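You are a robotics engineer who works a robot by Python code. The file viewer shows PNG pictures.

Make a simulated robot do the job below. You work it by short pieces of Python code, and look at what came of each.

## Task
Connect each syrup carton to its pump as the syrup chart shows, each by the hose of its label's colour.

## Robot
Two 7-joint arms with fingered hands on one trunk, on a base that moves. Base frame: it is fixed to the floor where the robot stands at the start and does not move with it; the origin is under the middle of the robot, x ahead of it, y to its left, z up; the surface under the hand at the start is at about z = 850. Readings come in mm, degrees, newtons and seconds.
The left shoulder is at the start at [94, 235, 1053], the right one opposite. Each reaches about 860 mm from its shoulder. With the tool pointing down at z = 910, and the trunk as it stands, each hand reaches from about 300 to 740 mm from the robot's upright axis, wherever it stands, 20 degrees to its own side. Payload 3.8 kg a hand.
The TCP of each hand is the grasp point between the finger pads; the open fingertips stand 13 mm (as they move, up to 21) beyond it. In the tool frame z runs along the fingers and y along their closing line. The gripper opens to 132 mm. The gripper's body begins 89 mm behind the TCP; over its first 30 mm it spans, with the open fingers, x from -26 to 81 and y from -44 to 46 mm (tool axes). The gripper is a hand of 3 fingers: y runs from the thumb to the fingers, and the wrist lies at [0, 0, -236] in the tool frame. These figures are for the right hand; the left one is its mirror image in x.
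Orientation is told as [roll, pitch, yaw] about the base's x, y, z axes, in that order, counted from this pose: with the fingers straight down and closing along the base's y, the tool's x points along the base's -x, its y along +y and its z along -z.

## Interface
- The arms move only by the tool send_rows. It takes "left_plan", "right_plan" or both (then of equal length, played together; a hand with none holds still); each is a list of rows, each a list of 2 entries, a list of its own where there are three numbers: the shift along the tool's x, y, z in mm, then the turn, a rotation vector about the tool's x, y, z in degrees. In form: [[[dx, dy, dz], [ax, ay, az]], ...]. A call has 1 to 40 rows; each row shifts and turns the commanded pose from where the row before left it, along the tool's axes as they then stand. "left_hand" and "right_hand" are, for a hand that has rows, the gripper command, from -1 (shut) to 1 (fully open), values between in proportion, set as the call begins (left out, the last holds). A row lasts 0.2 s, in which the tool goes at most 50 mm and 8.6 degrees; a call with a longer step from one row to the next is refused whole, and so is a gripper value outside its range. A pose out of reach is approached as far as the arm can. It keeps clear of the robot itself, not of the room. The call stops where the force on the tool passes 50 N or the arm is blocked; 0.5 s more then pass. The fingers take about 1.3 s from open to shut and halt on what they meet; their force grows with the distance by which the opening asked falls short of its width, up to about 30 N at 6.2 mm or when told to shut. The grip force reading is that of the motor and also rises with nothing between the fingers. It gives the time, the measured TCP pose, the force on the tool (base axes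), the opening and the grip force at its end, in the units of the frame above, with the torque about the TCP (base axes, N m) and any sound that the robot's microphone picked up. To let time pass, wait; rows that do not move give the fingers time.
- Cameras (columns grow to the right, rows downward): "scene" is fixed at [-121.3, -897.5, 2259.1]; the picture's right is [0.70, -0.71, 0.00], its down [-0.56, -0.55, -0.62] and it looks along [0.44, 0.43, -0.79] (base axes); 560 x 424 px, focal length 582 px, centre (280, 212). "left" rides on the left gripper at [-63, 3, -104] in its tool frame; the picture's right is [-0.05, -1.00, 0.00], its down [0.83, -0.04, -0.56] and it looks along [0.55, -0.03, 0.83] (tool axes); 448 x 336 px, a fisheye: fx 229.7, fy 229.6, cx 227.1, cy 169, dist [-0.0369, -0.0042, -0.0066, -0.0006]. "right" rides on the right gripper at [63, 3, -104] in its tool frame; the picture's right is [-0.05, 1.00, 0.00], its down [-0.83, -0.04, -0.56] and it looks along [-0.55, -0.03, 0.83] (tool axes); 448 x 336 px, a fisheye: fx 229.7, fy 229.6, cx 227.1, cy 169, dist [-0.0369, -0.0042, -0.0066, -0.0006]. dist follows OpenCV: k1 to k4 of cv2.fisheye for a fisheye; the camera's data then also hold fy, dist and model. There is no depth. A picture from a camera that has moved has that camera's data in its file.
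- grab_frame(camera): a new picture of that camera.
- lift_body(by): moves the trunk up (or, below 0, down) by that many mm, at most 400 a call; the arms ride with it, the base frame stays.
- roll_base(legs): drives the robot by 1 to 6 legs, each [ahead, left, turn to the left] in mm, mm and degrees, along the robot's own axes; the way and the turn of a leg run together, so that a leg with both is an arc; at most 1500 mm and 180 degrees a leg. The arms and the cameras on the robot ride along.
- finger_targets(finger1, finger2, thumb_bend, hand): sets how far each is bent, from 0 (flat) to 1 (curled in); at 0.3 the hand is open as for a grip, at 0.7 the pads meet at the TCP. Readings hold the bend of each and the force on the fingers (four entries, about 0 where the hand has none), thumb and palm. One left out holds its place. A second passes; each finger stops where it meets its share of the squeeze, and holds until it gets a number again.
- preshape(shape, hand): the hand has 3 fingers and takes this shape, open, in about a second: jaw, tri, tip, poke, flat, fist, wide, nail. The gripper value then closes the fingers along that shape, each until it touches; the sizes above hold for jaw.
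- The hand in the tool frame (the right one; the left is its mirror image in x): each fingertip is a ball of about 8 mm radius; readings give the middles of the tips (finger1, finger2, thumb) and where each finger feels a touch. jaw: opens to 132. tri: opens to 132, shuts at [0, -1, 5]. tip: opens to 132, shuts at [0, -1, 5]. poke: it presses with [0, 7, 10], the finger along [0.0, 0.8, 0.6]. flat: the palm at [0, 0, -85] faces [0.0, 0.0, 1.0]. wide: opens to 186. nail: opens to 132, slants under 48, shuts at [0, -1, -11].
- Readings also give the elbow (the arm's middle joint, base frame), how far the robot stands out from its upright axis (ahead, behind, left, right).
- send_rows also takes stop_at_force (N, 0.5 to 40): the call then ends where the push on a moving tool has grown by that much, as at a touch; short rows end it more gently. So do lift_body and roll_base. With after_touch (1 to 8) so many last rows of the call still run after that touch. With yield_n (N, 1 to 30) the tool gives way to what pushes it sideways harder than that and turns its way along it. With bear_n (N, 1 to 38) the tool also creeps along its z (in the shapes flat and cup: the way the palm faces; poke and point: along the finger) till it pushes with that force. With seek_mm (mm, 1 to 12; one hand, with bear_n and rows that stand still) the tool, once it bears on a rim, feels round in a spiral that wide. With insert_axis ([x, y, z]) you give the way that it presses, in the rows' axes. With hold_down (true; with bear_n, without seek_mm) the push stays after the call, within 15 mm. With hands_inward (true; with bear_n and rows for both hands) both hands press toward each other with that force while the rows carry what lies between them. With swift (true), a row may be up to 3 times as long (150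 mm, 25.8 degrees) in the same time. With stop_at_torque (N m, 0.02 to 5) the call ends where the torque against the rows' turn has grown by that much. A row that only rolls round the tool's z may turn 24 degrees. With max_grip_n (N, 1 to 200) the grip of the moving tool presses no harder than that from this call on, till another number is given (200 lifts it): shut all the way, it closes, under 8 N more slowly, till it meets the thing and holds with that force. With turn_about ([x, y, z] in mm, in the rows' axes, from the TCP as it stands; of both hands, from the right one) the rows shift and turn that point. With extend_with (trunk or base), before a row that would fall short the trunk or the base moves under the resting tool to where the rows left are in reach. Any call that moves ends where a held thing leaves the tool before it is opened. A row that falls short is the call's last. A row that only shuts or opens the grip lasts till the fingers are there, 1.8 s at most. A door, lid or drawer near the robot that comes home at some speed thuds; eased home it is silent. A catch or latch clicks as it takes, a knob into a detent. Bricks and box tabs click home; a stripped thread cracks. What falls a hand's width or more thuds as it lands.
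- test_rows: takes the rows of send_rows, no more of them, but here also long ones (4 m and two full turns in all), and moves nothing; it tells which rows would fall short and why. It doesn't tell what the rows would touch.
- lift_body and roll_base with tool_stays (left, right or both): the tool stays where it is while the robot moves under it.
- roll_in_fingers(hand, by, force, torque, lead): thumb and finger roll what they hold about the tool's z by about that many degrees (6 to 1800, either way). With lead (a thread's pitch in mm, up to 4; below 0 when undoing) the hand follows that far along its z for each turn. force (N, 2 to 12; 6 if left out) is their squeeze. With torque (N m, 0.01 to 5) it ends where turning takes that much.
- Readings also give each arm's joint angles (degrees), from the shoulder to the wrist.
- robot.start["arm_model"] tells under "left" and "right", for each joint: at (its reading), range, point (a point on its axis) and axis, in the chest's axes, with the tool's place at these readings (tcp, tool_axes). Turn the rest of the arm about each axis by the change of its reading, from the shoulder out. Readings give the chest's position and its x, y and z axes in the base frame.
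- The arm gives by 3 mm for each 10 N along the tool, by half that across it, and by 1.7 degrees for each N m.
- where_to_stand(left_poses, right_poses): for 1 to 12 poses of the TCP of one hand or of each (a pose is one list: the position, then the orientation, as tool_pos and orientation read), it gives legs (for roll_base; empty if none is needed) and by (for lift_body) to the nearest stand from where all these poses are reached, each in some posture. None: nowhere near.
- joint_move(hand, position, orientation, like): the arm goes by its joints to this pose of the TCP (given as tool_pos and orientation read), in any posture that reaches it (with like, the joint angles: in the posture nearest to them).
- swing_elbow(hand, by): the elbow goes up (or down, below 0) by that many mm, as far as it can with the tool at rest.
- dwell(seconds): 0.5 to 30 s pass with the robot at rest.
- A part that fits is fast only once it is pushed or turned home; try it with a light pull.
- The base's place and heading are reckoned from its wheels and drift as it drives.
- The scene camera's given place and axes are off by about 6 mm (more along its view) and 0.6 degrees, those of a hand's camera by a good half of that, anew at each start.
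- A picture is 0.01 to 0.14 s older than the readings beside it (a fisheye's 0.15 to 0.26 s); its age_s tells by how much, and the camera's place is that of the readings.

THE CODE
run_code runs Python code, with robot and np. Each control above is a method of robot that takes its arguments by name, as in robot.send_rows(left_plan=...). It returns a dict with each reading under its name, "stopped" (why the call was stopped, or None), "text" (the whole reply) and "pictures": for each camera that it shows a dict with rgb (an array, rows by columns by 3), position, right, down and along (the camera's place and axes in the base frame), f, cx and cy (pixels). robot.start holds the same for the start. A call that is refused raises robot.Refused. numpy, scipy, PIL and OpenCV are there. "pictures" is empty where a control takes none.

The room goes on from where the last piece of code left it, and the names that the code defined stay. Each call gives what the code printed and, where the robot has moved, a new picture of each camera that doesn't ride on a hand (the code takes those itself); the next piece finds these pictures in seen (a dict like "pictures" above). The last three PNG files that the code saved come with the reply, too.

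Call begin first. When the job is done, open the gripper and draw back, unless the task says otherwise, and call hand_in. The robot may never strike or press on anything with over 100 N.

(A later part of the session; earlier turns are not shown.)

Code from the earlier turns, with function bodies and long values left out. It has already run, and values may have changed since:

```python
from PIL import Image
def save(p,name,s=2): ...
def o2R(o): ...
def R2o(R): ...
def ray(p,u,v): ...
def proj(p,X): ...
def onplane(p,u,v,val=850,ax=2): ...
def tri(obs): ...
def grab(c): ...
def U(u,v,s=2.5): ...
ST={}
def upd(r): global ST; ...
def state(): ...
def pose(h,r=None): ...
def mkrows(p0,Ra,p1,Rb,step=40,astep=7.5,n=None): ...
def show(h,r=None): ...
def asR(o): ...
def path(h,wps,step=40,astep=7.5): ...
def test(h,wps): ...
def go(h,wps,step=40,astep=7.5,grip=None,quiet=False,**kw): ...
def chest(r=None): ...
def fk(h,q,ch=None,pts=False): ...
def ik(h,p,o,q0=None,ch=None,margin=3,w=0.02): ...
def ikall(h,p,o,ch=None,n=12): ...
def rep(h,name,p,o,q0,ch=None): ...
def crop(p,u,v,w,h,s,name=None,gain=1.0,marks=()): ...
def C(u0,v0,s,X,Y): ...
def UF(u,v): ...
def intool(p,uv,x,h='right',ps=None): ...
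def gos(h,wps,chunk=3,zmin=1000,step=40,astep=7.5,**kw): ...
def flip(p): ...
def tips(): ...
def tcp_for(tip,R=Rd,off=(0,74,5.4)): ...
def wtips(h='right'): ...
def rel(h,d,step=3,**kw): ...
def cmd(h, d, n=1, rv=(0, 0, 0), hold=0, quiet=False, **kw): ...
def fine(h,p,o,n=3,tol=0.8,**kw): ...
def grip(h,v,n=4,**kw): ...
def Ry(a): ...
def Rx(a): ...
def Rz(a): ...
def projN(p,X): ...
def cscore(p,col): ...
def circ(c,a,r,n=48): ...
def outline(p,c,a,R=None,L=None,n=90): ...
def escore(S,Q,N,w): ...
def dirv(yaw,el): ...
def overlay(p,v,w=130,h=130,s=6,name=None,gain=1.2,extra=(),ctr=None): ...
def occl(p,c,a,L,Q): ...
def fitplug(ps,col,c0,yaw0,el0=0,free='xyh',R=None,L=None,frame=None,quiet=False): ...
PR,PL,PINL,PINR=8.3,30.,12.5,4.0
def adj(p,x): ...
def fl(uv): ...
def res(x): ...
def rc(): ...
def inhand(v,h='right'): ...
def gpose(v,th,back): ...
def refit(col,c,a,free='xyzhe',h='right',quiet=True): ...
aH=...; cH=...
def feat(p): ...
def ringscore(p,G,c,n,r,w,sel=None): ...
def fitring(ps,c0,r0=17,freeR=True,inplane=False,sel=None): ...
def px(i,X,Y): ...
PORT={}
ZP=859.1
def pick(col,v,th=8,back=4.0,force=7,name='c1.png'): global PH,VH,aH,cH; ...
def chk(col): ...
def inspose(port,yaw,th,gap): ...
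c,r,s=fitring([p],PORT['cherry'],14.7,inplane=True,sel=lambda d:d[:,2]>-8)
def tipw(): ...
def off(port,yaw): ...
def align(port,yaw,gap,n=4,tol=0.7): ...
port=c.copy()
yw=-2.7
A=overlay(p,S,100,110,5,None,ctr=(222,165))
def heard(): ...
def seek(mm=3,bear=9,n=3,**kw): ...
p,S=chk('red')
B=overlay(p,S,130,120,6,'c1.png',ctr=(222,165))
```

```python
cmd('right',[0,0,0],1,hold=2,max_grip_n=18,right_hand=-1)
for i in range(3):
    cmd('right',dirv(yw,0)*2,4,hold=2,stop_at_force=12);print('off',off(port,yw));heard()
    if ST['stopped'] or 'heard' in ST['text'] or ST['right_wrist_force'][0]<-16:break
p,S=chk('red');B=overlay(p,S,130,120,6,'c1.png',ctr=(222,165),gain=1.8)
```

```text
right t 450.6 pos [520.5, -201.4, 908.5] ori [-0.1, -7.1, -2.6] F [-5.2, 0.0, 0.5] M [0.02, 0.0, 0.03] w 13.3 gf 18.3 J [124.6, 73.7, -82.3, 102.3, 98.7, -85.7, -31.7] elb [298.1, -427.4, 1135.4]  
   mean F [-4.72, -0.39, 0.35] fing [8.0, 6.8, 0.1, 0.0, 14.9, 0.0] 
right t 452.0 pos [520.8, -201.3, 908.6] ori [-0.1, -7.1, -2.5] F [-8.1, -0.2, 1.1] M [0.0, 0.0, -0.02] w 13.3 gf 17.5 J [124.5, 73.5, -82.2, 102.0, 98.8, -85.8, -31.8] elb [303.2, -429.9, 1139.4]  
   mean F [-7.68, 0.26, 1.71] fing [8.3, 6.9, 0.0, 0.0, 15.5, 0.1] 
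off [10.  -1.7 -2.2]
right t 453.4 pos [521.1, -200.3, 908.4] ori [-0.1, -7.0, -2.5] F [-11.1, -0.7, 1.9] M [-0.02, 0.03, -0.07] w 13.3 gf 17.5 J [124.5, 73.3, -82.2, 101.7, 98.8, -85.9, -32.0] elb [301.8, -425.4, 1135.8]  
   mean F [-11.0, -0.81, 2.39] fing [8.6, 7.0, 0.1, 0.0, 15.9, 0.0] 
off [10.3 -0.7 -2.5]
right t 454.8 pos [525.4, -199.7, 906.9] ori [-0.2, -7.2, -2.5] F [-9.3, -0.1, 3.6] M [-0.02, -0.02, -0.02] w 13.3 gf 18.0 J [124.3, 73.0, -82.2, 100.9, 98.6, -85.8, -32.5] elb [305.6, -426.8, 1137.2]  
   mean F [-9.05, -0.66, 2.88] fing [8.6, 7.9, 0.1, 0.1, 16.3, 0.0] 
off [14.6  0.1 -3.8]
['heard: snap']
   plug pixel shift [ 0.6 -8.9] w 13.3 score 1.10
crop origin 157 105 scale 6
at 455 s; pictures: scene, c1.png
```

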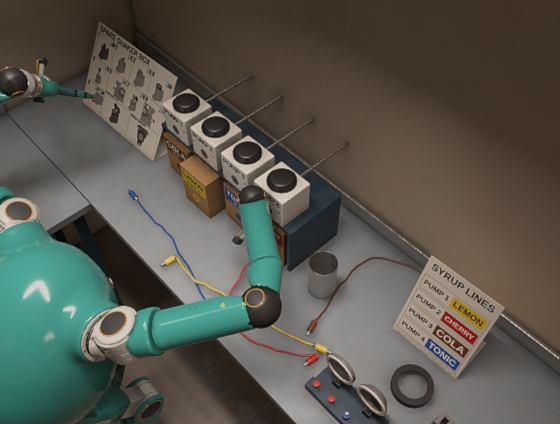

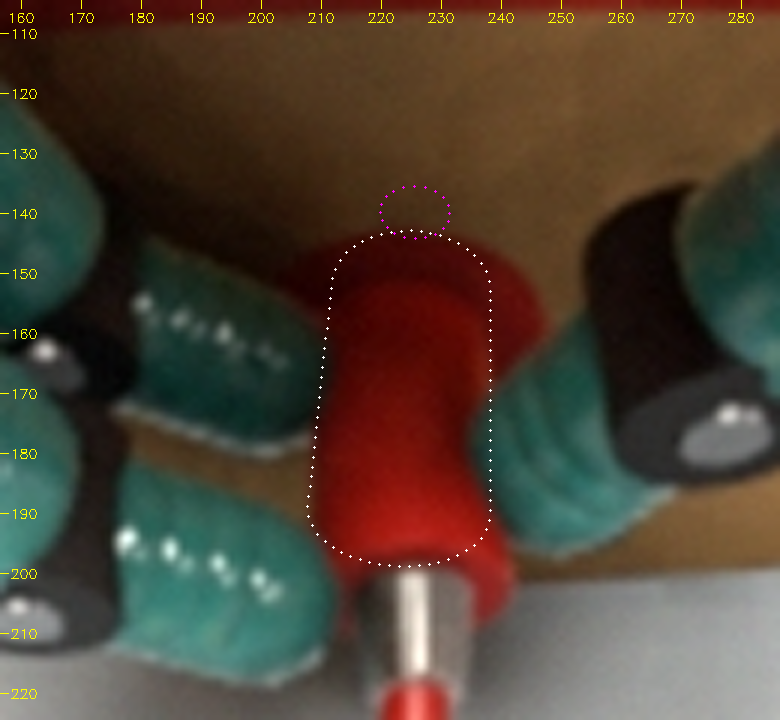

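```python
def pulltest(target=3.0):
    for i in range(9):
        f=-np.array(ST.get('right_mean force') or ST['right_wrist_force'])@dirv(yw,0)
        d=min(2.0,max(0.7,(f+target)/4))
        cmd('right',-dirv(yw,0)*d,2,hold=3,quiet=True);f=np.array(ST['right_mean force'])@dirv(yw,0)
        print('  pull %.1f N depth %.1f'%(f,off(port,yw)[0]),end=';');heard()
        if f>target-0.5 or ST['stopped']:break
    print();return f
pulltest()
```

```text
pull -4.0 N depth 14.3;  pull 0.6 N depth 13.9;  pull 1.8 N depth 13.8;  pull 3.7 N depth 13.6;
at 459 s; pictures: scene
```

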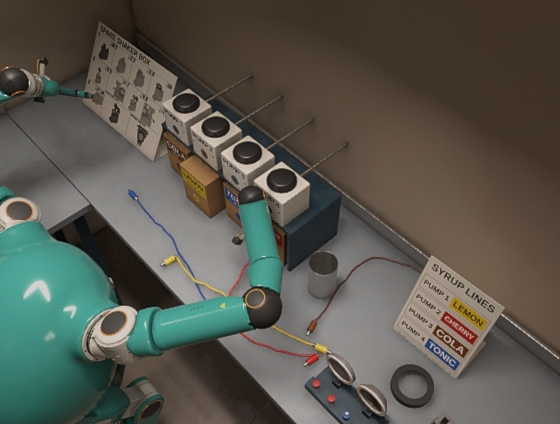

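```python
def release():
    cmd('right',dirv(yw,0)*1.0,1,hold=1,quiet=True)
    grip('right',-0.5)
    cmd('right',-dirv(yw,0)*8+[0,0,4],2,quiet=True)
    cmd('right',-dirv(yw,0)*25+[0,0,40],4,stop_at_force=4);heard()
release()
p=rc();crop(p,224,200,160,140,5,'c1.png',1.3)
gos('right',[([440,-80,1030],[0,5,60])],zmin=1000)
grip('right',0.5)
F26=rc();save(F26,'right.png',2.5)
```

```text
right t 461.5 pos [524.4, -201.3, 907.4] ori [0.1, -7.2, -2.5] F [0.0, -0.5, 1.0] M [-0.01, 0.04, -0.02] w 32.9 gf 0.1 J [124.2, 73.3, -82.0, 101.6, 98.4, -85.7, -32.1] elb [299.3, -429.0, 1136.4]  
   tips [[12.2, 25.0, 6.9], [-11.6, 24.0, 4.9], [-0.6, -24.9, 3.1]] [0.0, 0.1, 0.0, 0.0, 0.1, 0.0]
right t 464.6 pos [491.4, -201.0, 950.8] ori [0.1, -7.5, -2.5] F [0.0, 0.1, 0.3] M [0.0, 0.03, 0.05] w 32.9 gf 0.0 J [128.0, 76.9, -78.6, 107.0, 102.4, -90.9, -28.9] elb [286.2, -437.8, 1152.3]  
   mean F None fing [0.1, 0.0, 0.0, 0.0, 0.1, 0.1] 
crop origin 144 130 scale 5
right t 467.8 pos [437.9, -78.8, 1029.4] ori [-0.1, 5.3, 60.0] F [-0.4, -0.8, 0.3] M [0.01, -0.02, 0.0] w 32.9 gf 0.0 J [140.2, 55.7, -76.4, 94.6, 116.9, -105.5, -77.4] elb [337.2, -328.7, 1197.9]  
right t 469.7 pos [437.7, -78.7, 1029.4] ori [-0.1, 5.2, 60.0] F [0.1, -0.1, 0.8] M [-0.01, 0.0, 0.0] w 98.3 gf 0.2 J [140.2, 55.7, -76.3, 94.6, 116.9, -105.5, -77.3] elb [337.2, -328.7, 1197.9]  
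   tips [[12.7, 58.6, 4.7], [-11.9, 57.4, 4.2], [0.3, -58.2, 4.4]] [0.1, 0.0, 0.1, 0.0, 0.0, 0.0]
at 470 s; pictures: scene, c1.png, right.png
```

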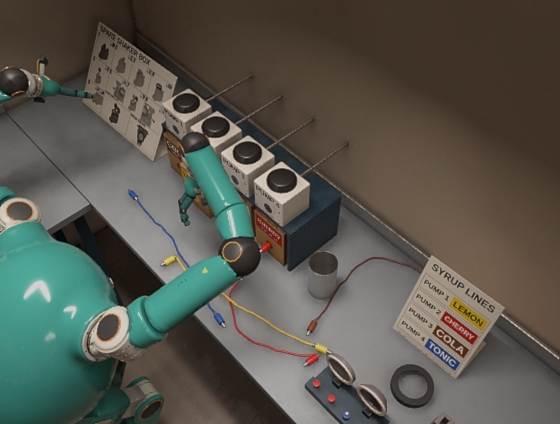

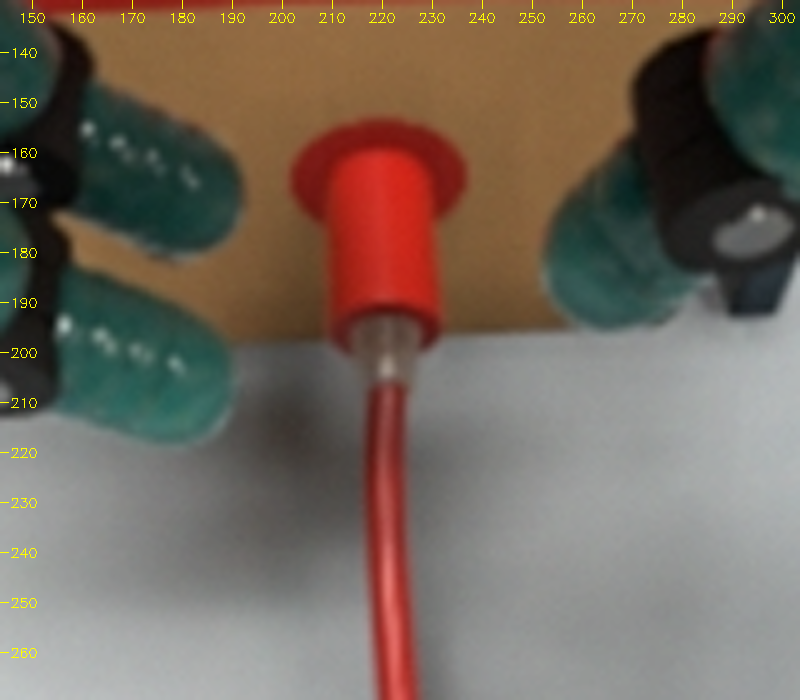

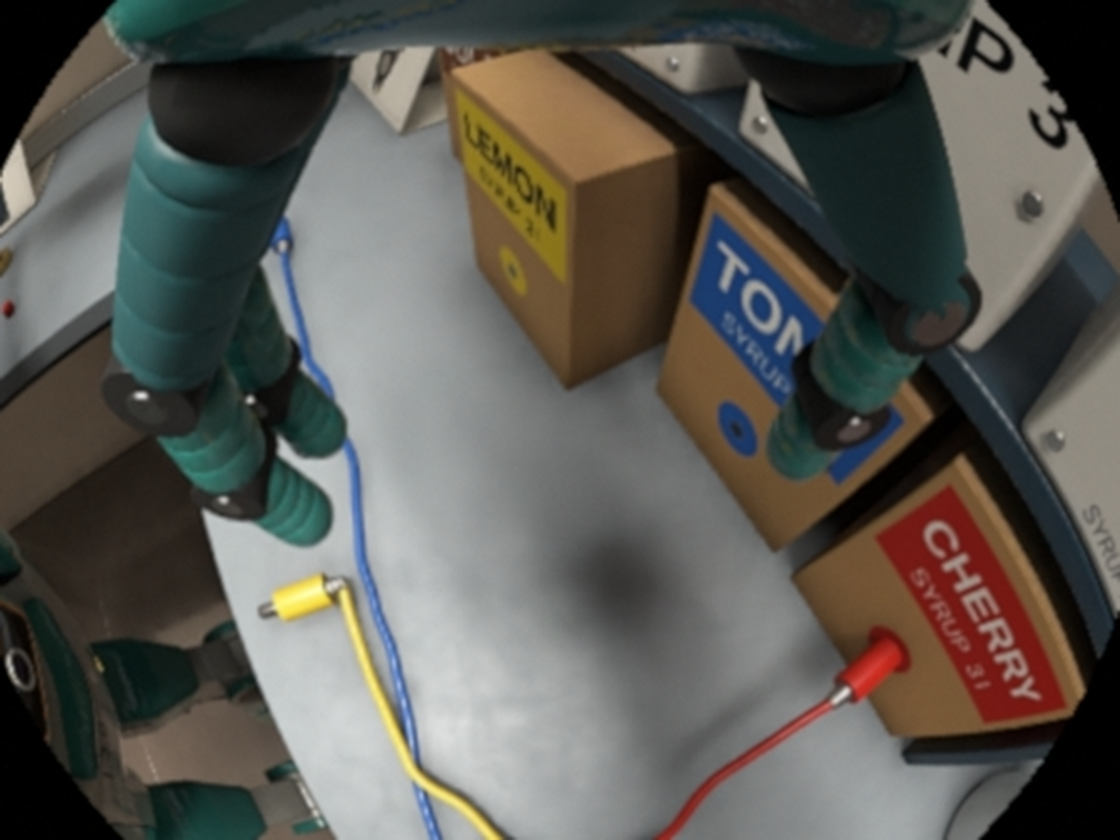

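```python
grip('right',-0.45)
gos('right',[([410,150,1000],[0,-8,85]),([400,255,925],[0,-8,88])],zmin=1000)
p=rc();save(p,'right.png',2)
S=grab('scene');crop(S,235,280,260,210,4.2,'c1.png',1.3)
```

```text
right t 472.1 pos [437.7, -78.7, 1029.4] ori [-0.1, 5.2, 60.0] F [-0.2, -1.2, 0.2] M [0.01, 0.03, -0.03] w 36.2 gf 0.1 J [140.2, 55.7, -76.3, 94.6, 116.9, -105.5, -77.3] elb [337.2, -328.7, 1197.9]  
   tips [[12.1, 26.2, 4.9], [-12.2, 26.3, 4.6], [-0.1, -27.4, 4.0]] [0.0, 0.0, 0.0, 0.0, 0.0, 0.1]
right t 476.0 pos [403.4, 256.3, 925.9] ori [0.3, -8.1, 87.7] F [0.1, 0.7, 0.1] M [-0.01, -0.01, 0.03] w 36.7 gf 0.1 J [138.5, 6.8, -76.2, 60.1, 105.7, -85.0, -94.5] elb [342.3, -67.7, 1141.1]  
crop origin 105 175 scale 4.2
at 476 s; pictures: scene, right.png, c1.png
```

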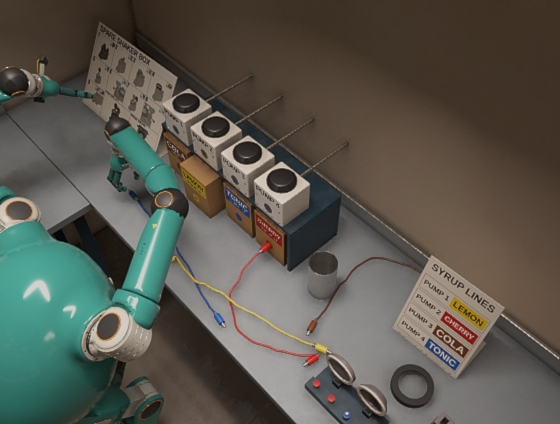

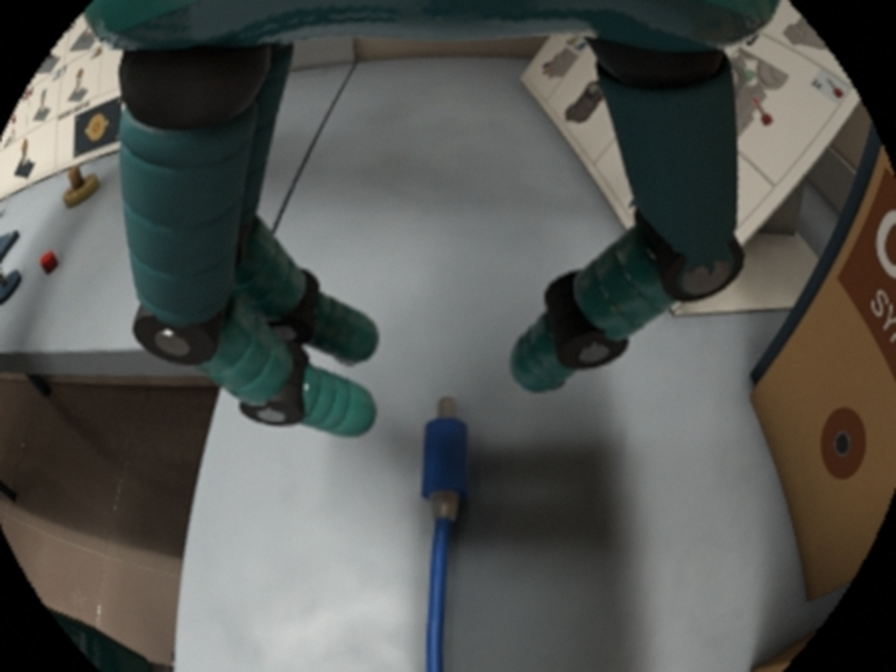

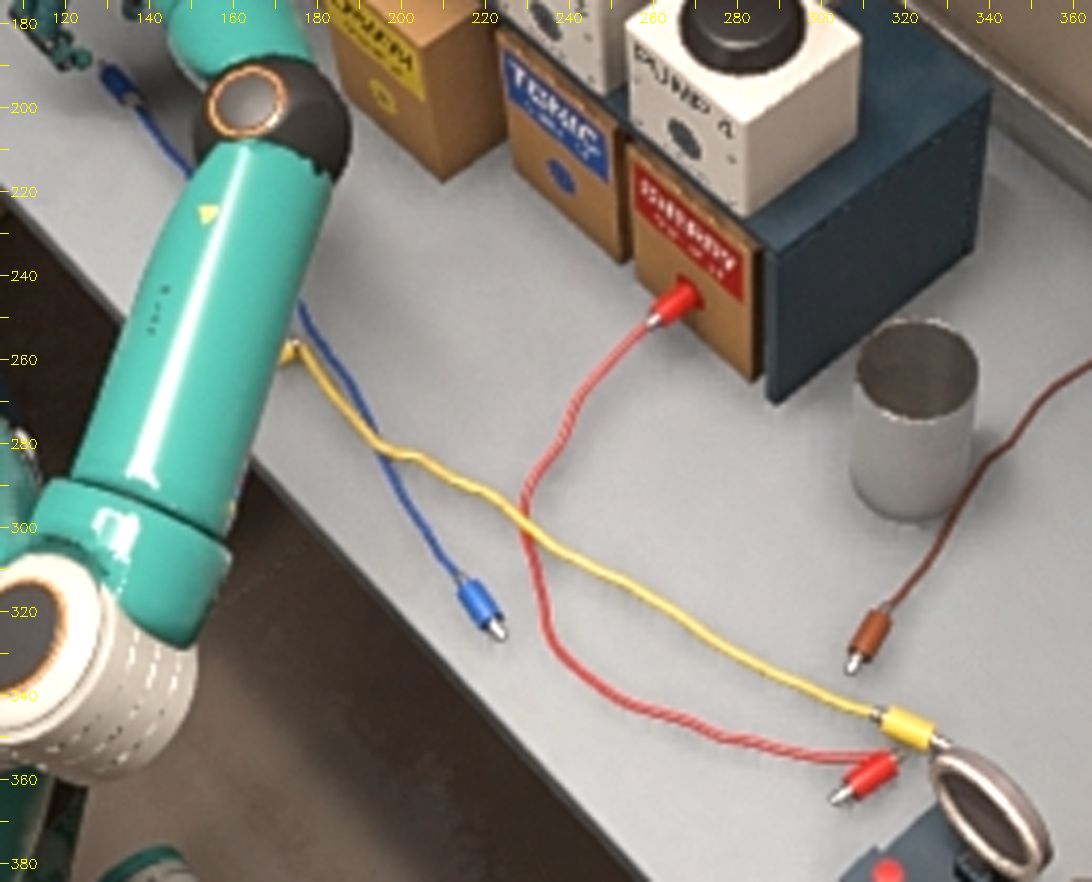

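```python
for n,uv in dict(blueR=(481,603),bluetip=(503,635),redR=(872,775),redtip=(835,800),yelR=(908,728),brown=(870,636),plate=(930,805),redarc=(555,650)).items(): print(n,onplane(S,*C(105,175,4.2,*uv),859))
wp=[([400,100,1020],[0,-8,60]),([370,-150,1020],[0,-8,-20]),([310,-240,940],[0,-4,-107])]
test('right',wp+[([305,-250,866],[0,-4,-107]),([320,-480,880],[0,-4,-90])])
```

```text
blueR [ 287.5 -267.   859. ]
bluetip [ 282.3 -293.7  859. ]
redR [ 376.5 -522.6  859. ]
redtip [ 349.1 -517.5  859. ]
yelR [ 414.6 -517.6  859. ]
brown [ 444.  -458.9  859. ]
plate [ 386.9 -560.4  859. ]
redarc [ 298.2 -324.6  859. ]
every row is in reach
right fingertips at the last pose, as now bent (base frame): [[347.0, -469.0, 874.0], [348.0, -493.0, 876.0], [294.0, -481.0, 876.0]]
at 476 s; pictures: scene
```

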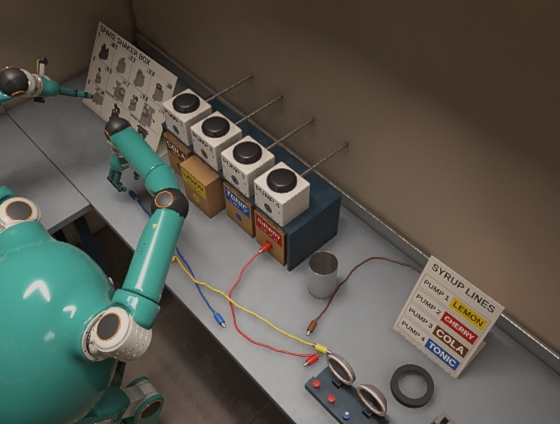

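```python
gos('right',[([400,100,1020],[0,-8,60]),([370,-150,1020],[0,-8,-20]),([300,-255,930],[0,-3,-100])],zmin=1000,chunk=5)
p=rc();save(p,'right.png',2.5)
```

```text
right t 483.9 pos [299.5, -256.7, 927.8] ori [-0.3, -2.9, -99.9] F [-1.0, -0.8, 0.5] M [-0.02, 0.0, -0.01] w 36.7 gf 0.1 J [143.6, 101.3, -92.9, 141.3, 114.6, -90.7, 77.5] elb [163.5, -509.8, 1164.1]
at 484 s; pictures: scene, right.png
```

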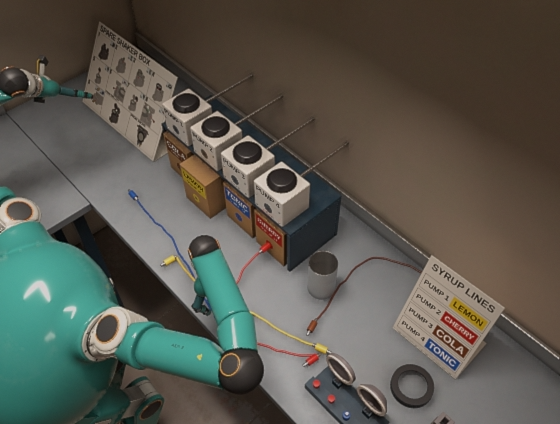

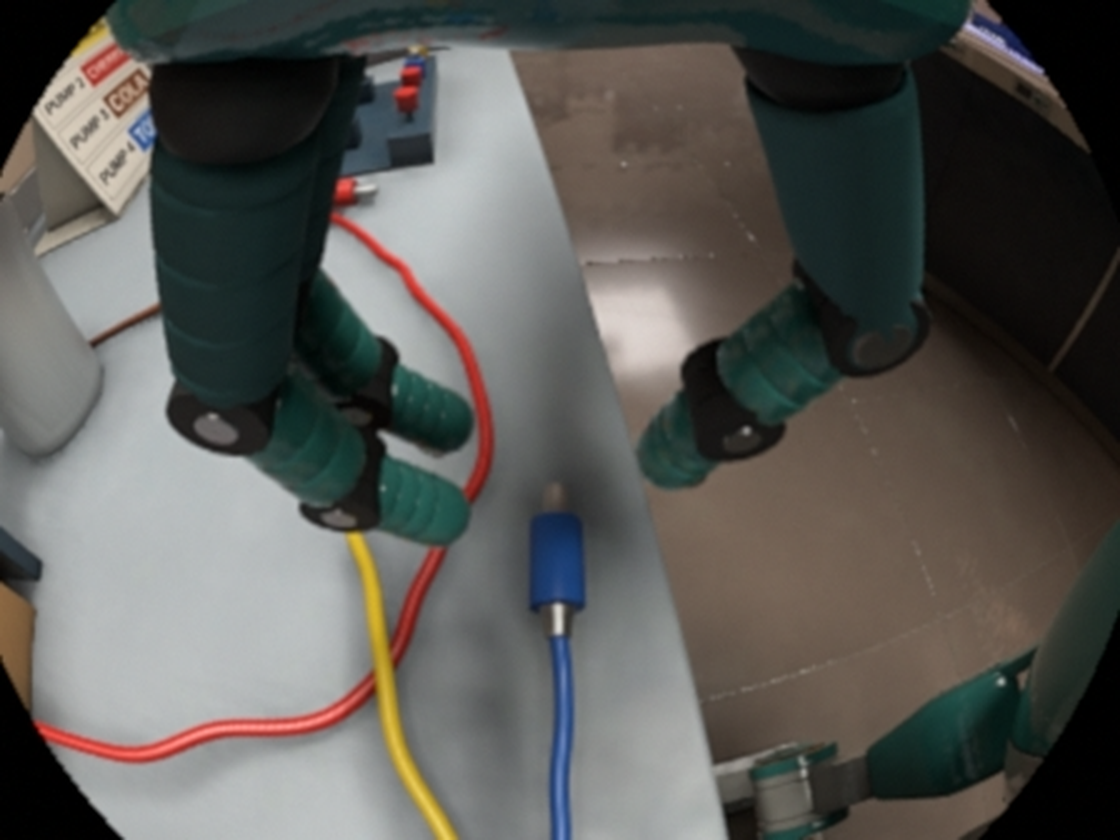

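```python
v=fitplug(p,'blue',onplane(p,*U(557,563),ZP),-101)
ok_=pick('blue',v,th=2,back=0)
```

```text
fit blue [ 299.9 -255.8  859.1] yaw -103.6 el 0.0 R 8.55 L 30.0 score 1.53
right t 486.8 pos [298.2, -254.0, 886.3] ori [-0.1, -1.8, -103.7] F [-0.3, 0.7, -0.2] M [0.0, 0.03, 0.02] w 36.7 gf 0.1 J [167.5, 99.7, -129.6, 143.8, 106.5, -78.8, 80.4] elb [159.8, -505.9, 1181.6]  
fit blue [ 298.9 -255.1  859.1] yaw -101.4 el 0.0 R 8.55 L 30.0 score 1.25
right t 488.9 pos [301.4, -255.8, 869.3] ori [0.1, -2.0, -101.5] F [-0.5, -0.6, 1.0] M [-0.01, 0.0, -0.01] w 36.7 gf 0.0 J [169.5, 98.0, -136.4, 143.8, 103.2, -74.9, 78.3] elb [162.8, -499.5, 1188.1]  
right t 490.9 pos [302.0, -256.5, 866.3] ori [-0.3, -1.8, -101.4] F [0.4, 0.7, 0.5] M [-0.01, -0.03, 0.02] w 36.6 gf 0.0 J [168.5, 98.0, -136.5, 143.9, 102.6, -74.1, 78.2] elb [163.7, -500.4, 1187.3] STOP stopped in row 6 (right hand): the force on the tool changed by as much as was asked; the commanded pose now lies on the row's line, as far along as the tool got
fit blue [ 300.8 -256.9  859.1] yaw -101.4 el 0.0 R 8.55 L 30.0 score 1.18
  in tool: c [-0.4 -1.2  7.3] a [-1.0, -0.0, 0.031] tilt 1.8 side -0.0
crop origin 159 129 scale 4
right t 493.5 pos [302.0, -256.4, 866.4] ori [-0.3, -1.8, -101.4] F [0.6, -0.2, 1.0] M [0.03, 0.0, 0.01] w 14.5 gf 6.8 J [168.5, 98.0, -136.5, 143.9, 102.6, -74.1, 78.2] elb [163.7, -500.4, 1187.3]  
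   tips [[12.3, 13.9, 5.5], [-12.2, 14.4, 5.0], [-0.2, -16.4, 4.0]] [3.9, 2.7, 0.0, 0.1, 6.1, 0.1]
fit blue [ 300.6 -256.9  859.1] yaw -100.4 el 0.0 R 8.55 L 30.0 score 1.12
  in tool: c [-0.6 -1.2  7.3] a [-0.999, 0.017, 0.031] tilt 1.8 side 1.0
crop origin 159 129 scale 4
at 494 s; pictures: scene, c1.png
```

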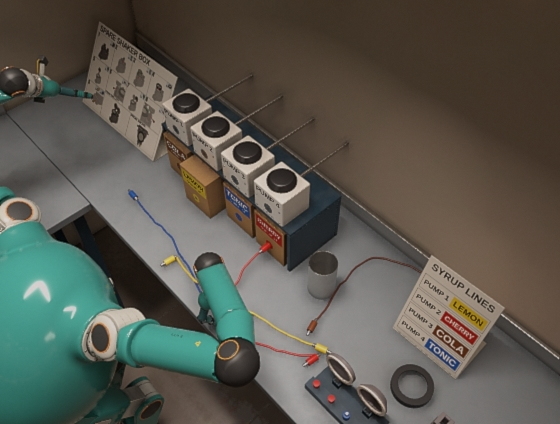

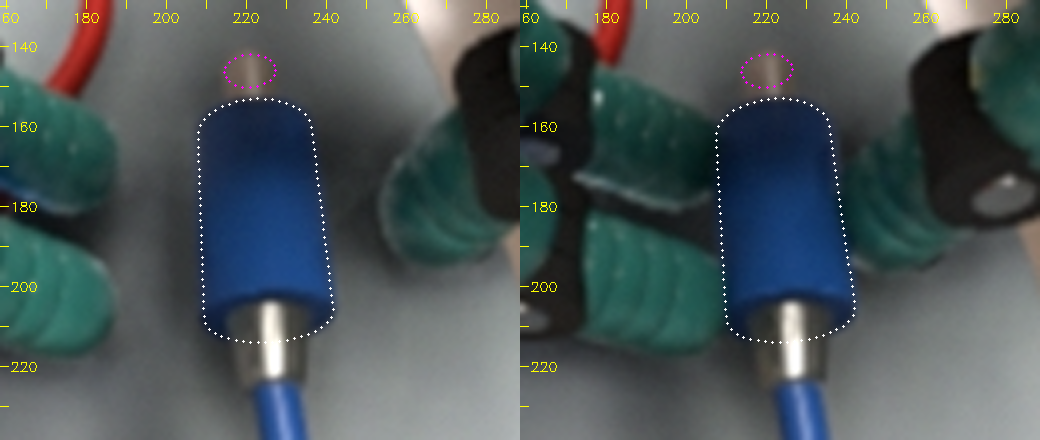

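```python
cmd('right',[4,-4,15],3,quiet=True)
gos('right',[([315,-360,882],[0,-2,-97])],step=12,chunk=10,zmin=1000,stop_at_force=4);chk('blue')
S=grab('scene');crop(S,235,280,260,210,3.5,'c1.png',1.3)
```

```text
right t 499.1 pos [313.9, -361.3, 879.2] ori [0.3, -2.0, -97.0] F [-0.6, -0.6, 0.3] M [-0.01, -0.01, -0.02] w 14.5 gf 7.3 J [154.2, 119.4, -118.9, 135.4, 99.0, -90.5, 50.9] elb [78.1, -539.2, 1116.7]  
   plug pixel shift [ 0.  -0.7] w 14.5 score 1.49
crop origin 105 175 scale 3.5
at 499 s; pictures: scene, c1.png
```

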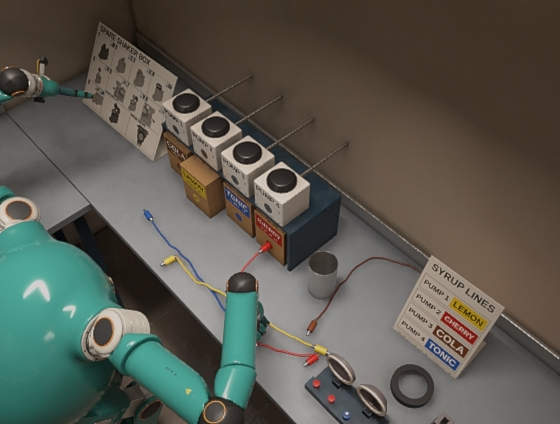

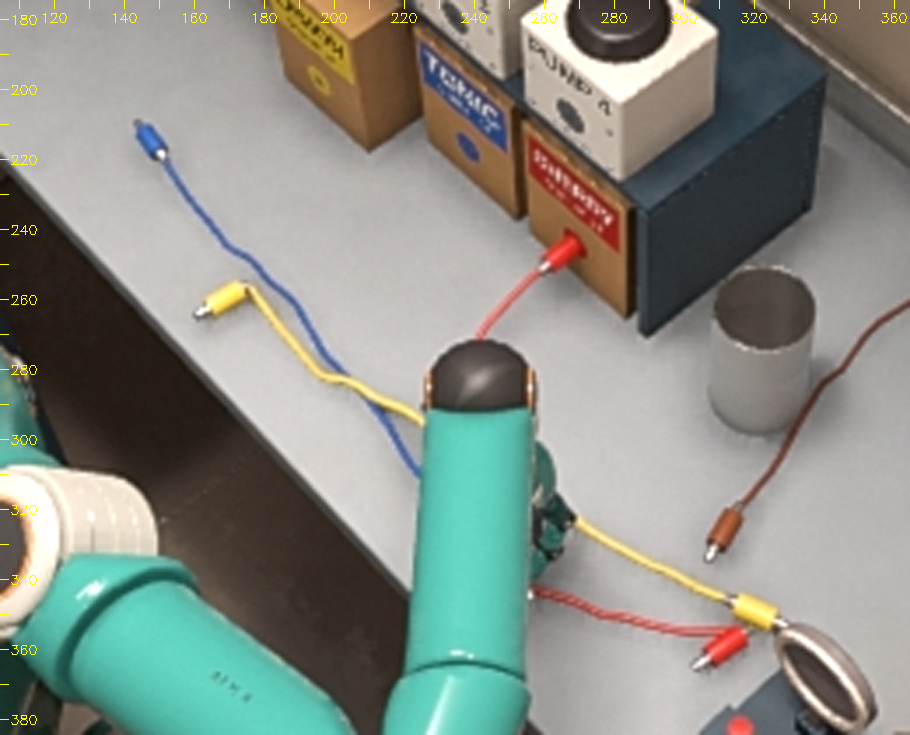

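```python
gos('right',[([303,-470,882],[0,-2,-95])],step=12,chunk=10,zmin=1000,stop_at_force=4);p,S_=chk('blue');save(p,'right.png',2.5)
```

```text
right t 503.9 pos [304.5, -469.8, 884.4] ori [-0.1, -1.8, -95.0] F [-0.8, -0.7, -0.1] M [0.0, -0.01, -0.01] w 14.6 gf 7.1 J [145.0, 131.1, -108.8, 123.1, 97.0, -96.3, 25.2] elb [16.7, -536.9, 1085.6]  
   plug pixel shift [-0.  -0.1] w 14.6 score 1.59
at 504 s; pictures: scene, right.png
```

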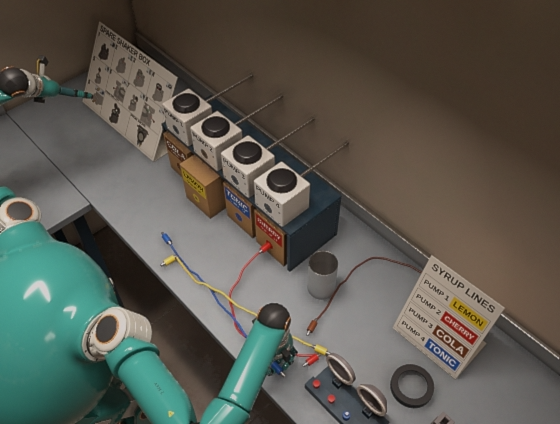

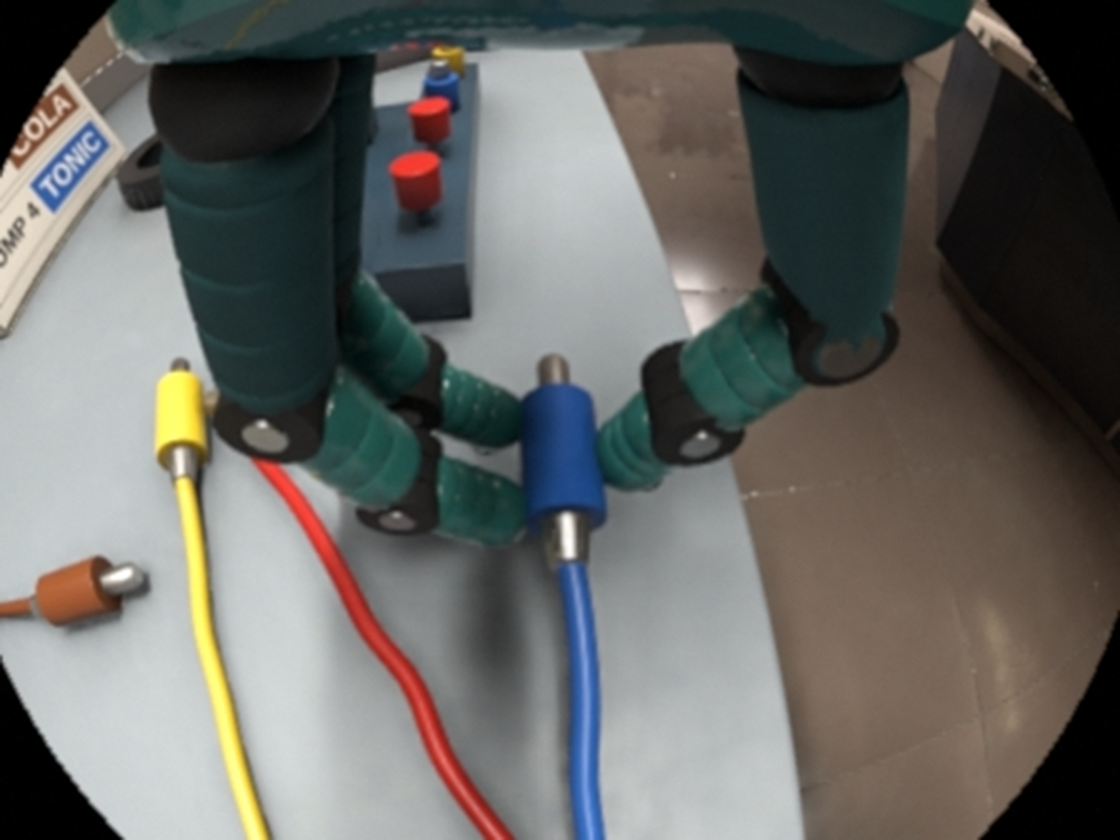

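```python
cmd('right',[8,0,-8],3,quiet=True)
rel('right',[0,0,-14],step=2,stop_at_force=2)
grip('right',-0.5)
cmd('right',[0,0,20],4,quiet=True);cmd('right',[0,0,30],2,quiet=True)
gos('right',[([370,-350,1000],[0,-10,-50]),([400,-150,1020],[0,-10,20]),([385,35,930],[0,-8,88])],zmin=1000,chunk=5)
grip('right',-0.45)
p=rc();save(p,'right.png',2.5)
```

```text
right t 507.0 pos [311.0, -469.9, 865.1] ori [-0.1, -1.9, -94.9] F [0.1, 0.0, 1.0] M [0.03, 0.01, 0.0] w 14.6 gf 6.8 J [142.9, 129.4, -111.7, 122.4, 95.6, -91.5, 25.3] elb [21.2, -539.9, 1096.9] STOP stopped in row 7 (right hand): the force on the tool changed by as much as was asked; the commanded pose now lies on the row's line, as far along as the tool got
right t 509.1 pos [311.3, -469.9, 865.5] ori [0.0, -1.9, -95.0] F [0.2, -0.8, 1.9] M [-0.01, -0.05, -0.06] w 33.1 gf 0.1 J [142.9, 129.4, -111.6, 122.4, 95.5, -91.5, 25.3] elb [21.2, -539.9, 1096.9]  
   tips [[11.8, 26.0, 5.8], [-11.0, 23.5, 4.8], [0.0, -25.7, 3.8]] [2.1, 0.0, 0.1, 0.1, 0.0, 0.1]
right t 519.3 pos [384.2, 33.3, 929.4] ori [0.2, -8.0, 87.9] F [0.2, -0.5, -0.9] M [0.01, -0.03, 0.02] w 32.9 gf 0.1 J [136.7, 49.0, -83.3, 110.9, 111.0, -76.2, -88.2] elb [354.7, -296.7, 1184.0]  
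right t 520.2 pos [384.6, 33.6, 929.1] ori [0.2, -8.0, 87.8] F [0.1, 0.0, -0.1] M [0.02, 0.02, 0.0] w 35.9 gf 0.0 J [136.7, 49.0, -83.2, 110.9, 110.9, -76.2, -88.1] elb [351.9, -296.2, 1180.9]  
   tips [[12.0, 26.6, 4.8], [-12.3, 25.8, 5.2], [-0.3, -27.2, 4.0]] [0.0, 0.1, 0.0, 0.0, 0.0, 0.0]
at 520 s; pictures: scene, right.png
```

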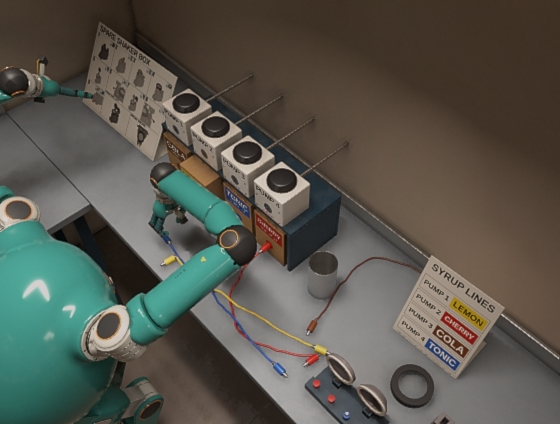

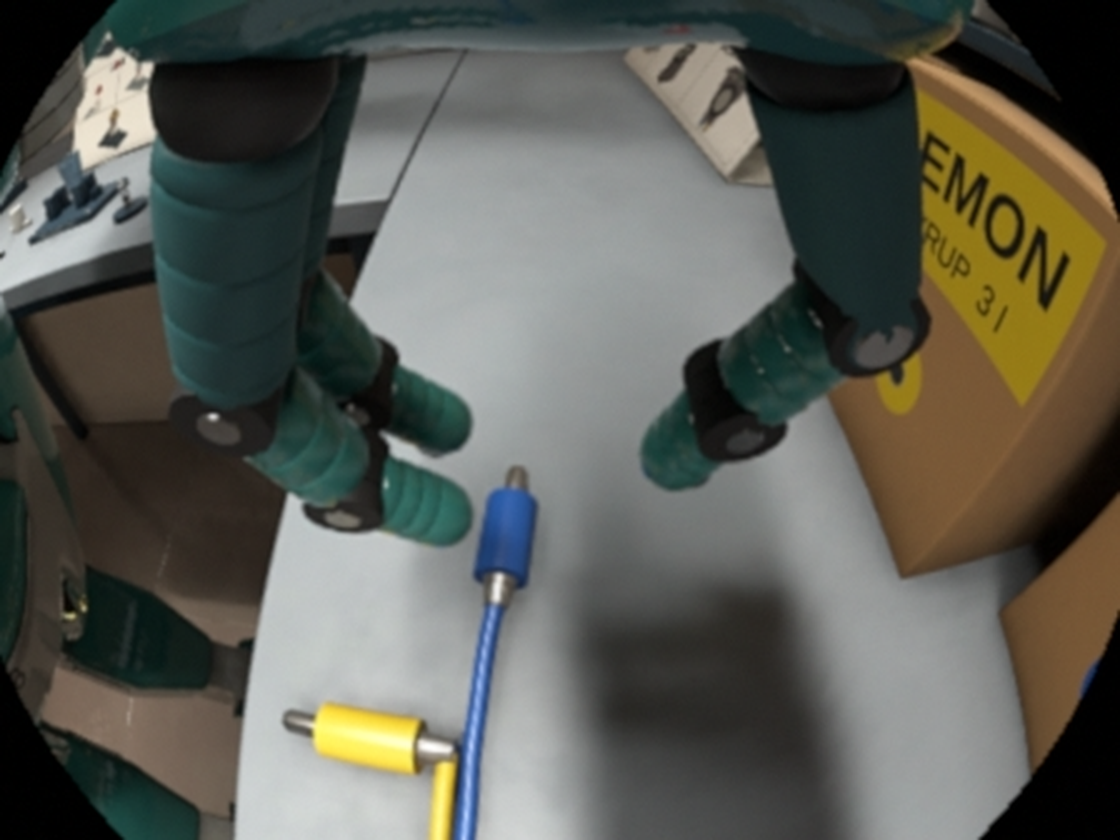

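```python
v=fitplug(p,'blue',onplane(p,*U(506,538),ZP),78)
ok_=pick('blue',v,th=8,back=4)
```

```text
fit blue [367.2  52.8 859.1] yaw 79.1 el 0.0 R 8.55 L 30.0 score 2.05
right t 523.1 pos [363.8, 49.2, 886.6] ori [0.1, -8.0, 79.2] F [-1.0, -0.6, 0.7] M [0.0, 0.03, -0.02] w 35.9 gf 0.0 J [134.9, 45.2, -86.4, 115.2, 104.5, -71.2, -72.3] elb [363.9, -278.6, 1169.0]  
fit blue [367.9  53.2 859.1] yaw 79.4 el 0.0 R 8.55 L 30.0 score 1.46
right t 525.5 pos [367.3, 49.6, 869.3] ori [0.2, -8.1, 79.7] F [-1.1, -0.7, -0.7] M [-0.01, 0.0, 0.01] w 35.9 gf 0.2 J [133.1, 44.6, -87.2, 115.2, 102.3, -70.3, -72.4] elb [367.7, -278.6, 1160.1]  
right t 527.2 pos [368.0, 50.1, 865.6] ori [0.2, -8.0, 79.7] F [1.7, -0.9, 1.4] M [0.01, 0.0, -0.02] w 36.0 gf 0.0 J [132.7, 44.4, -87.4, 115.3, 101.7, -70.1, -72.2] elb [369.1, -276.0, 1159.9] STOP stopped in row 5 (right hand): the force on the tool changed by as much as was asked; the commanded pose now lies on the row's line, as far along as the tool got
fit blue [366.8  53.  859.1] yaw 79.5 el 0.0 R 8.55 L 30.0 score 1.41
  in tool: c [-1.6  1.7  7.1] a [-0.99, -0.003, 0.141] tilt 8.1 side -0.2
crop origin 159 127 scale 4
right t 530.6 pos [363.6, 48.1, 867.1] ori [0.2, -8.1, 79.7] F [-1.0, 0.2, 1.5] M [-0.01, 0.01, -0.02] w 36.1 gf 0.2 J [132.6, 44.7, -87.2, 116.1, 101.6, -70.2, -71.7] elb [368.0, -275.6, 1156.8] STOP stopped in row 4 (right hand): the force on the tool changed by as much as was asked; the commanded pose now lies on the row's line, as far along as the tool got
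fit blue [367.4  54.7 859.1] yaw 78.4 el 0.0 R 8.55 L 30.0 score 1.34
  in tool: c [-6.  -2.6  8.9] a [-0.99, -0.023, 0.141] tilt 8.1 side -1.3
crop origin 162 122 scale 4
right t 532.8 pos [364.7, 46.6, 866.8] ori [0.2, -8.1, 79.7] F [-0.8, -0.1, 1.4] M [0.0, 0.05, -0.02] w 13.8 gf 7.2 J [132.6, 44.8, -87.2, 116.1, 101.5, -70.2, -71.8] elb [367.2, -276.9, 1154.2]  
   tips [[11.5, 14.2, 5.3], [-11.9, 13.7, 5.9], [0.7, -15.0, 4.0]] [4.6, 2.9, 0.0, 0.0, 6.1, 0.2]
fit blue [365.6  52.9 859.1] yaw 79.7 el 0.0 R 8.55 L 30.0 score 1.24
  in tool: c [-5.2  0.2  8.5] a [-0.99, -0.001, 0.141] tilt 8.1 side -0.1
crop origin 157 124 scale 4
at 533 s; pictures: scene, c1.png
```

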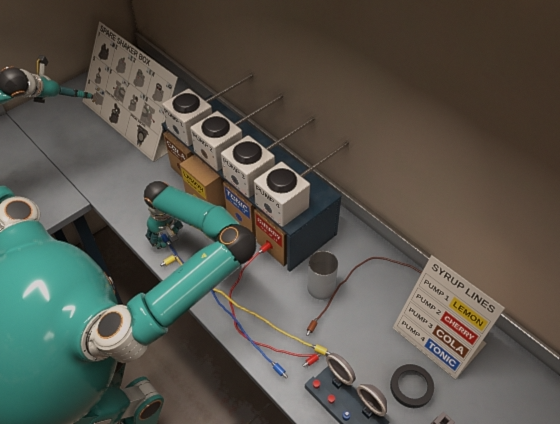

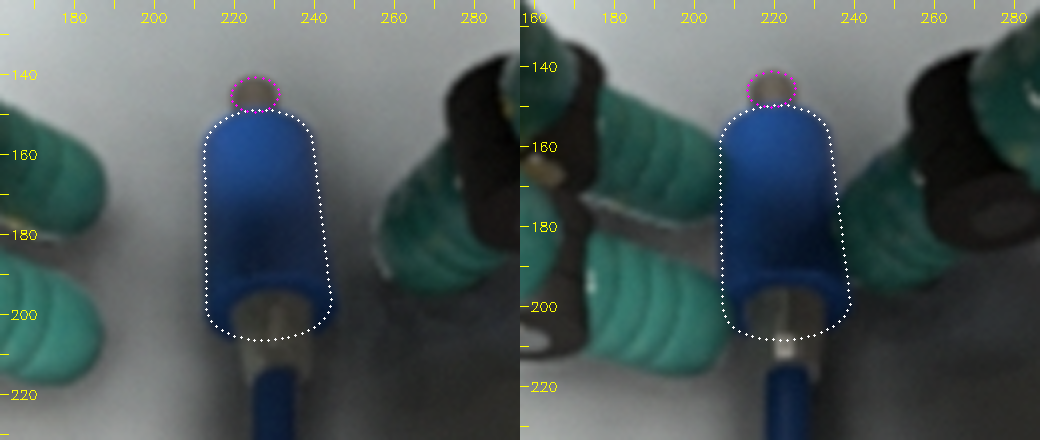

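```python
PINL=14.
def fixH():
    global cH
    P,R=pose('right');o=R.T@(PH['position']-P);d=(cH-o)/np.linalg.norm(cH-o)
    zt=lambda x:4.7+(12-x)*aH[2]
    for i in range(3): cH=o+d*(zt(cH[0])-o[2])/d[2]
    print('cH',cH)
def approach(col,key,yaw,th,via,gap=12):
    global port,yw
    yw=yaw;g,Rg=inspose(PORT[key],yaw,th,gap)
    gos('right',via+[(g-dirv(yaw,0)*25+[0,0,2],Rg)],zmin=1000,step=18,astep=5,chunk=8)
    if ST['stopped']:return
    p0,S=chk(col)
    gos('right',[(g,Rg)],zmin=1000,step=10,chunk=8,stop_at_force=3)
    p,S=chk(col)
    c,r,s=fitring([p],PORT[key],14.8,inplane=True,sel=lambda d:d[:,2]>-7);print('port now',c,'was',PORT[key],round(s,2));port=c
    print('off',off(port,yw))
    overlay(p,S,200,170,5,'c1.png',extra=projN(p,port))
fixH()
cmd('right',[3,0,25],4,quiet=True);chk('blue')
approach('blue','tonic',-3.2,8,[([415,0,900],[0,-8,40])])
```

```text
cH [-4.3  0.3  7. ]
   plug pixel shift [0.2 0.3] w 13.8 score 1.50
right t 539.0 pos [480.0, -65.7, 909.1] ori [-0.4, -8.2, -3.6] F [1.2, 0.1, -0.1] M [-0.01, 0.01, -0.02] w 13.8 gf 7.5 J [139.7, 56.8, -96.3, 106.0, 103.9, -76.8, -11.2] elb [333.6, -334.6, 1194.0]  
   plug pixel shift [0.1 0. ] w 13.8 score 1.43
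right t 540.3 pos [505.7, -64.9, 908.6] ori [0.0, -7.8, -3.1] F [0.2, -0.5, -0.2] M [-0.01, -0.01, 0.01] w 13.8 gf 7.4 J [138.0, 55.0, -95.6, 99.6, 104.3, -77.5, -16.2] elb [345.1, -329.9, 1186.3]  
   plug pixel shift [-0.  -0.3] w 13.8 score 1.30
port now [551.1 -67.  904.9] was [551.1 -67.2 902. ] 2.39
off [-11.2  -0.2  -2.8]
crop origin 122 93 scale 5
at 540 s; pictures: scene, c1.png
```

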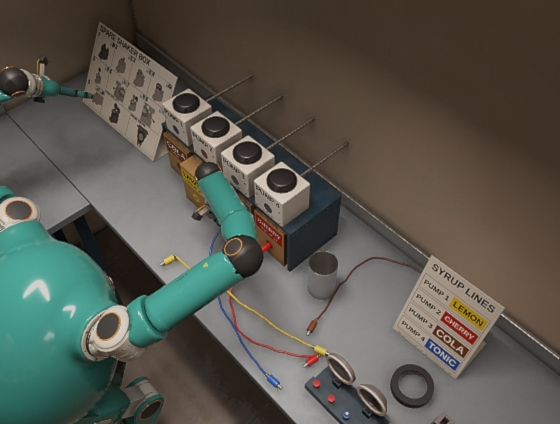

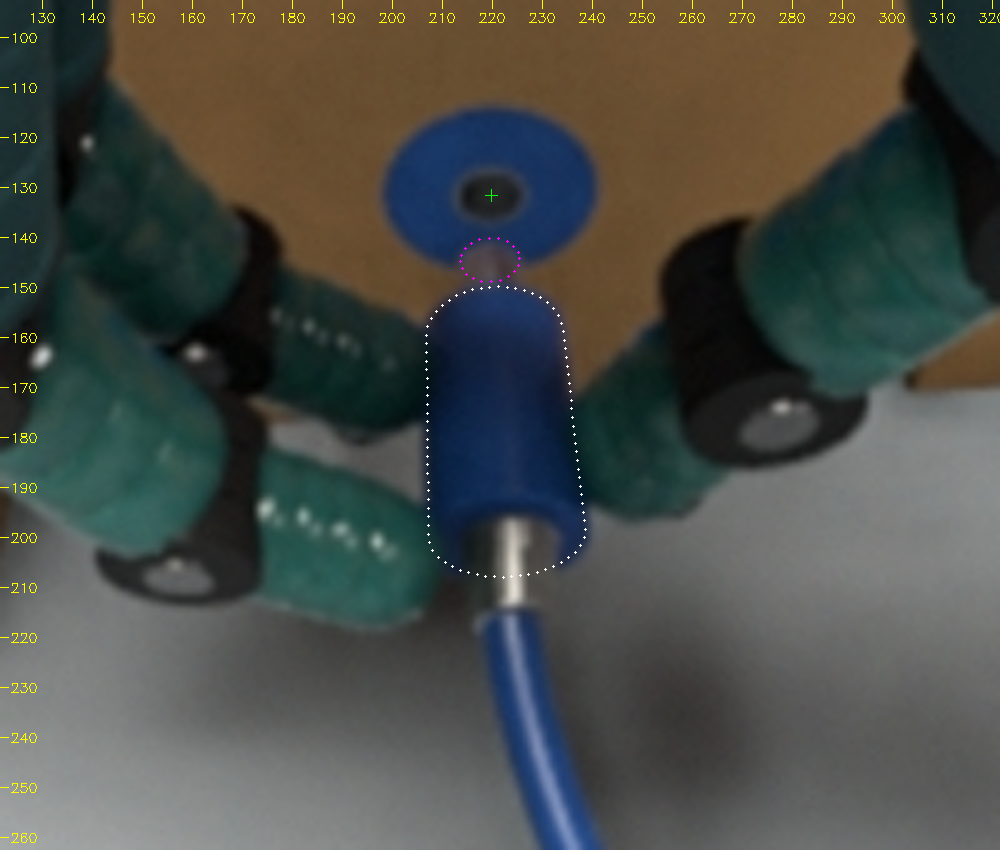

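```python
def touch(col,key):
    global port
    align(port,yw,4,n=2,tol=1)
    cmd('right',dirv(yw,0)*12,9,stop_at_force=2.5,quiet=True);o=off(port,yw);print('touch off',o,ST['stopped'] is not None)
    p,S=chk(col)
    if o[0]<4:
        c0=port+dirv(yw,0)*o[0]
        c,r,s=fitring([p],c0,14.8,inplane=True,sel=lambda d:d[:,2]>-2);port=c;print('port',c,'off',off(port,yw))
    overlay(p,S,130,120,6,'c1.png',ctr=(222,160),extra=projN(p,port),gain=1.5)
port=np.array([552.5,-67.1,903.7])
touch('blue','tonic')
```

```text
off [-3.7  1.4  0.8]
touch off [ 2.4  0.5 -0.6] True
   plug pixel shift [0.4 1.5] w 13.5 score 0.96
port [555.  -67.  899.9] off [0.  0.3 3.2]
crop origin 157 100 scale 6
at 544 s; pictures: scene, c1.png
```

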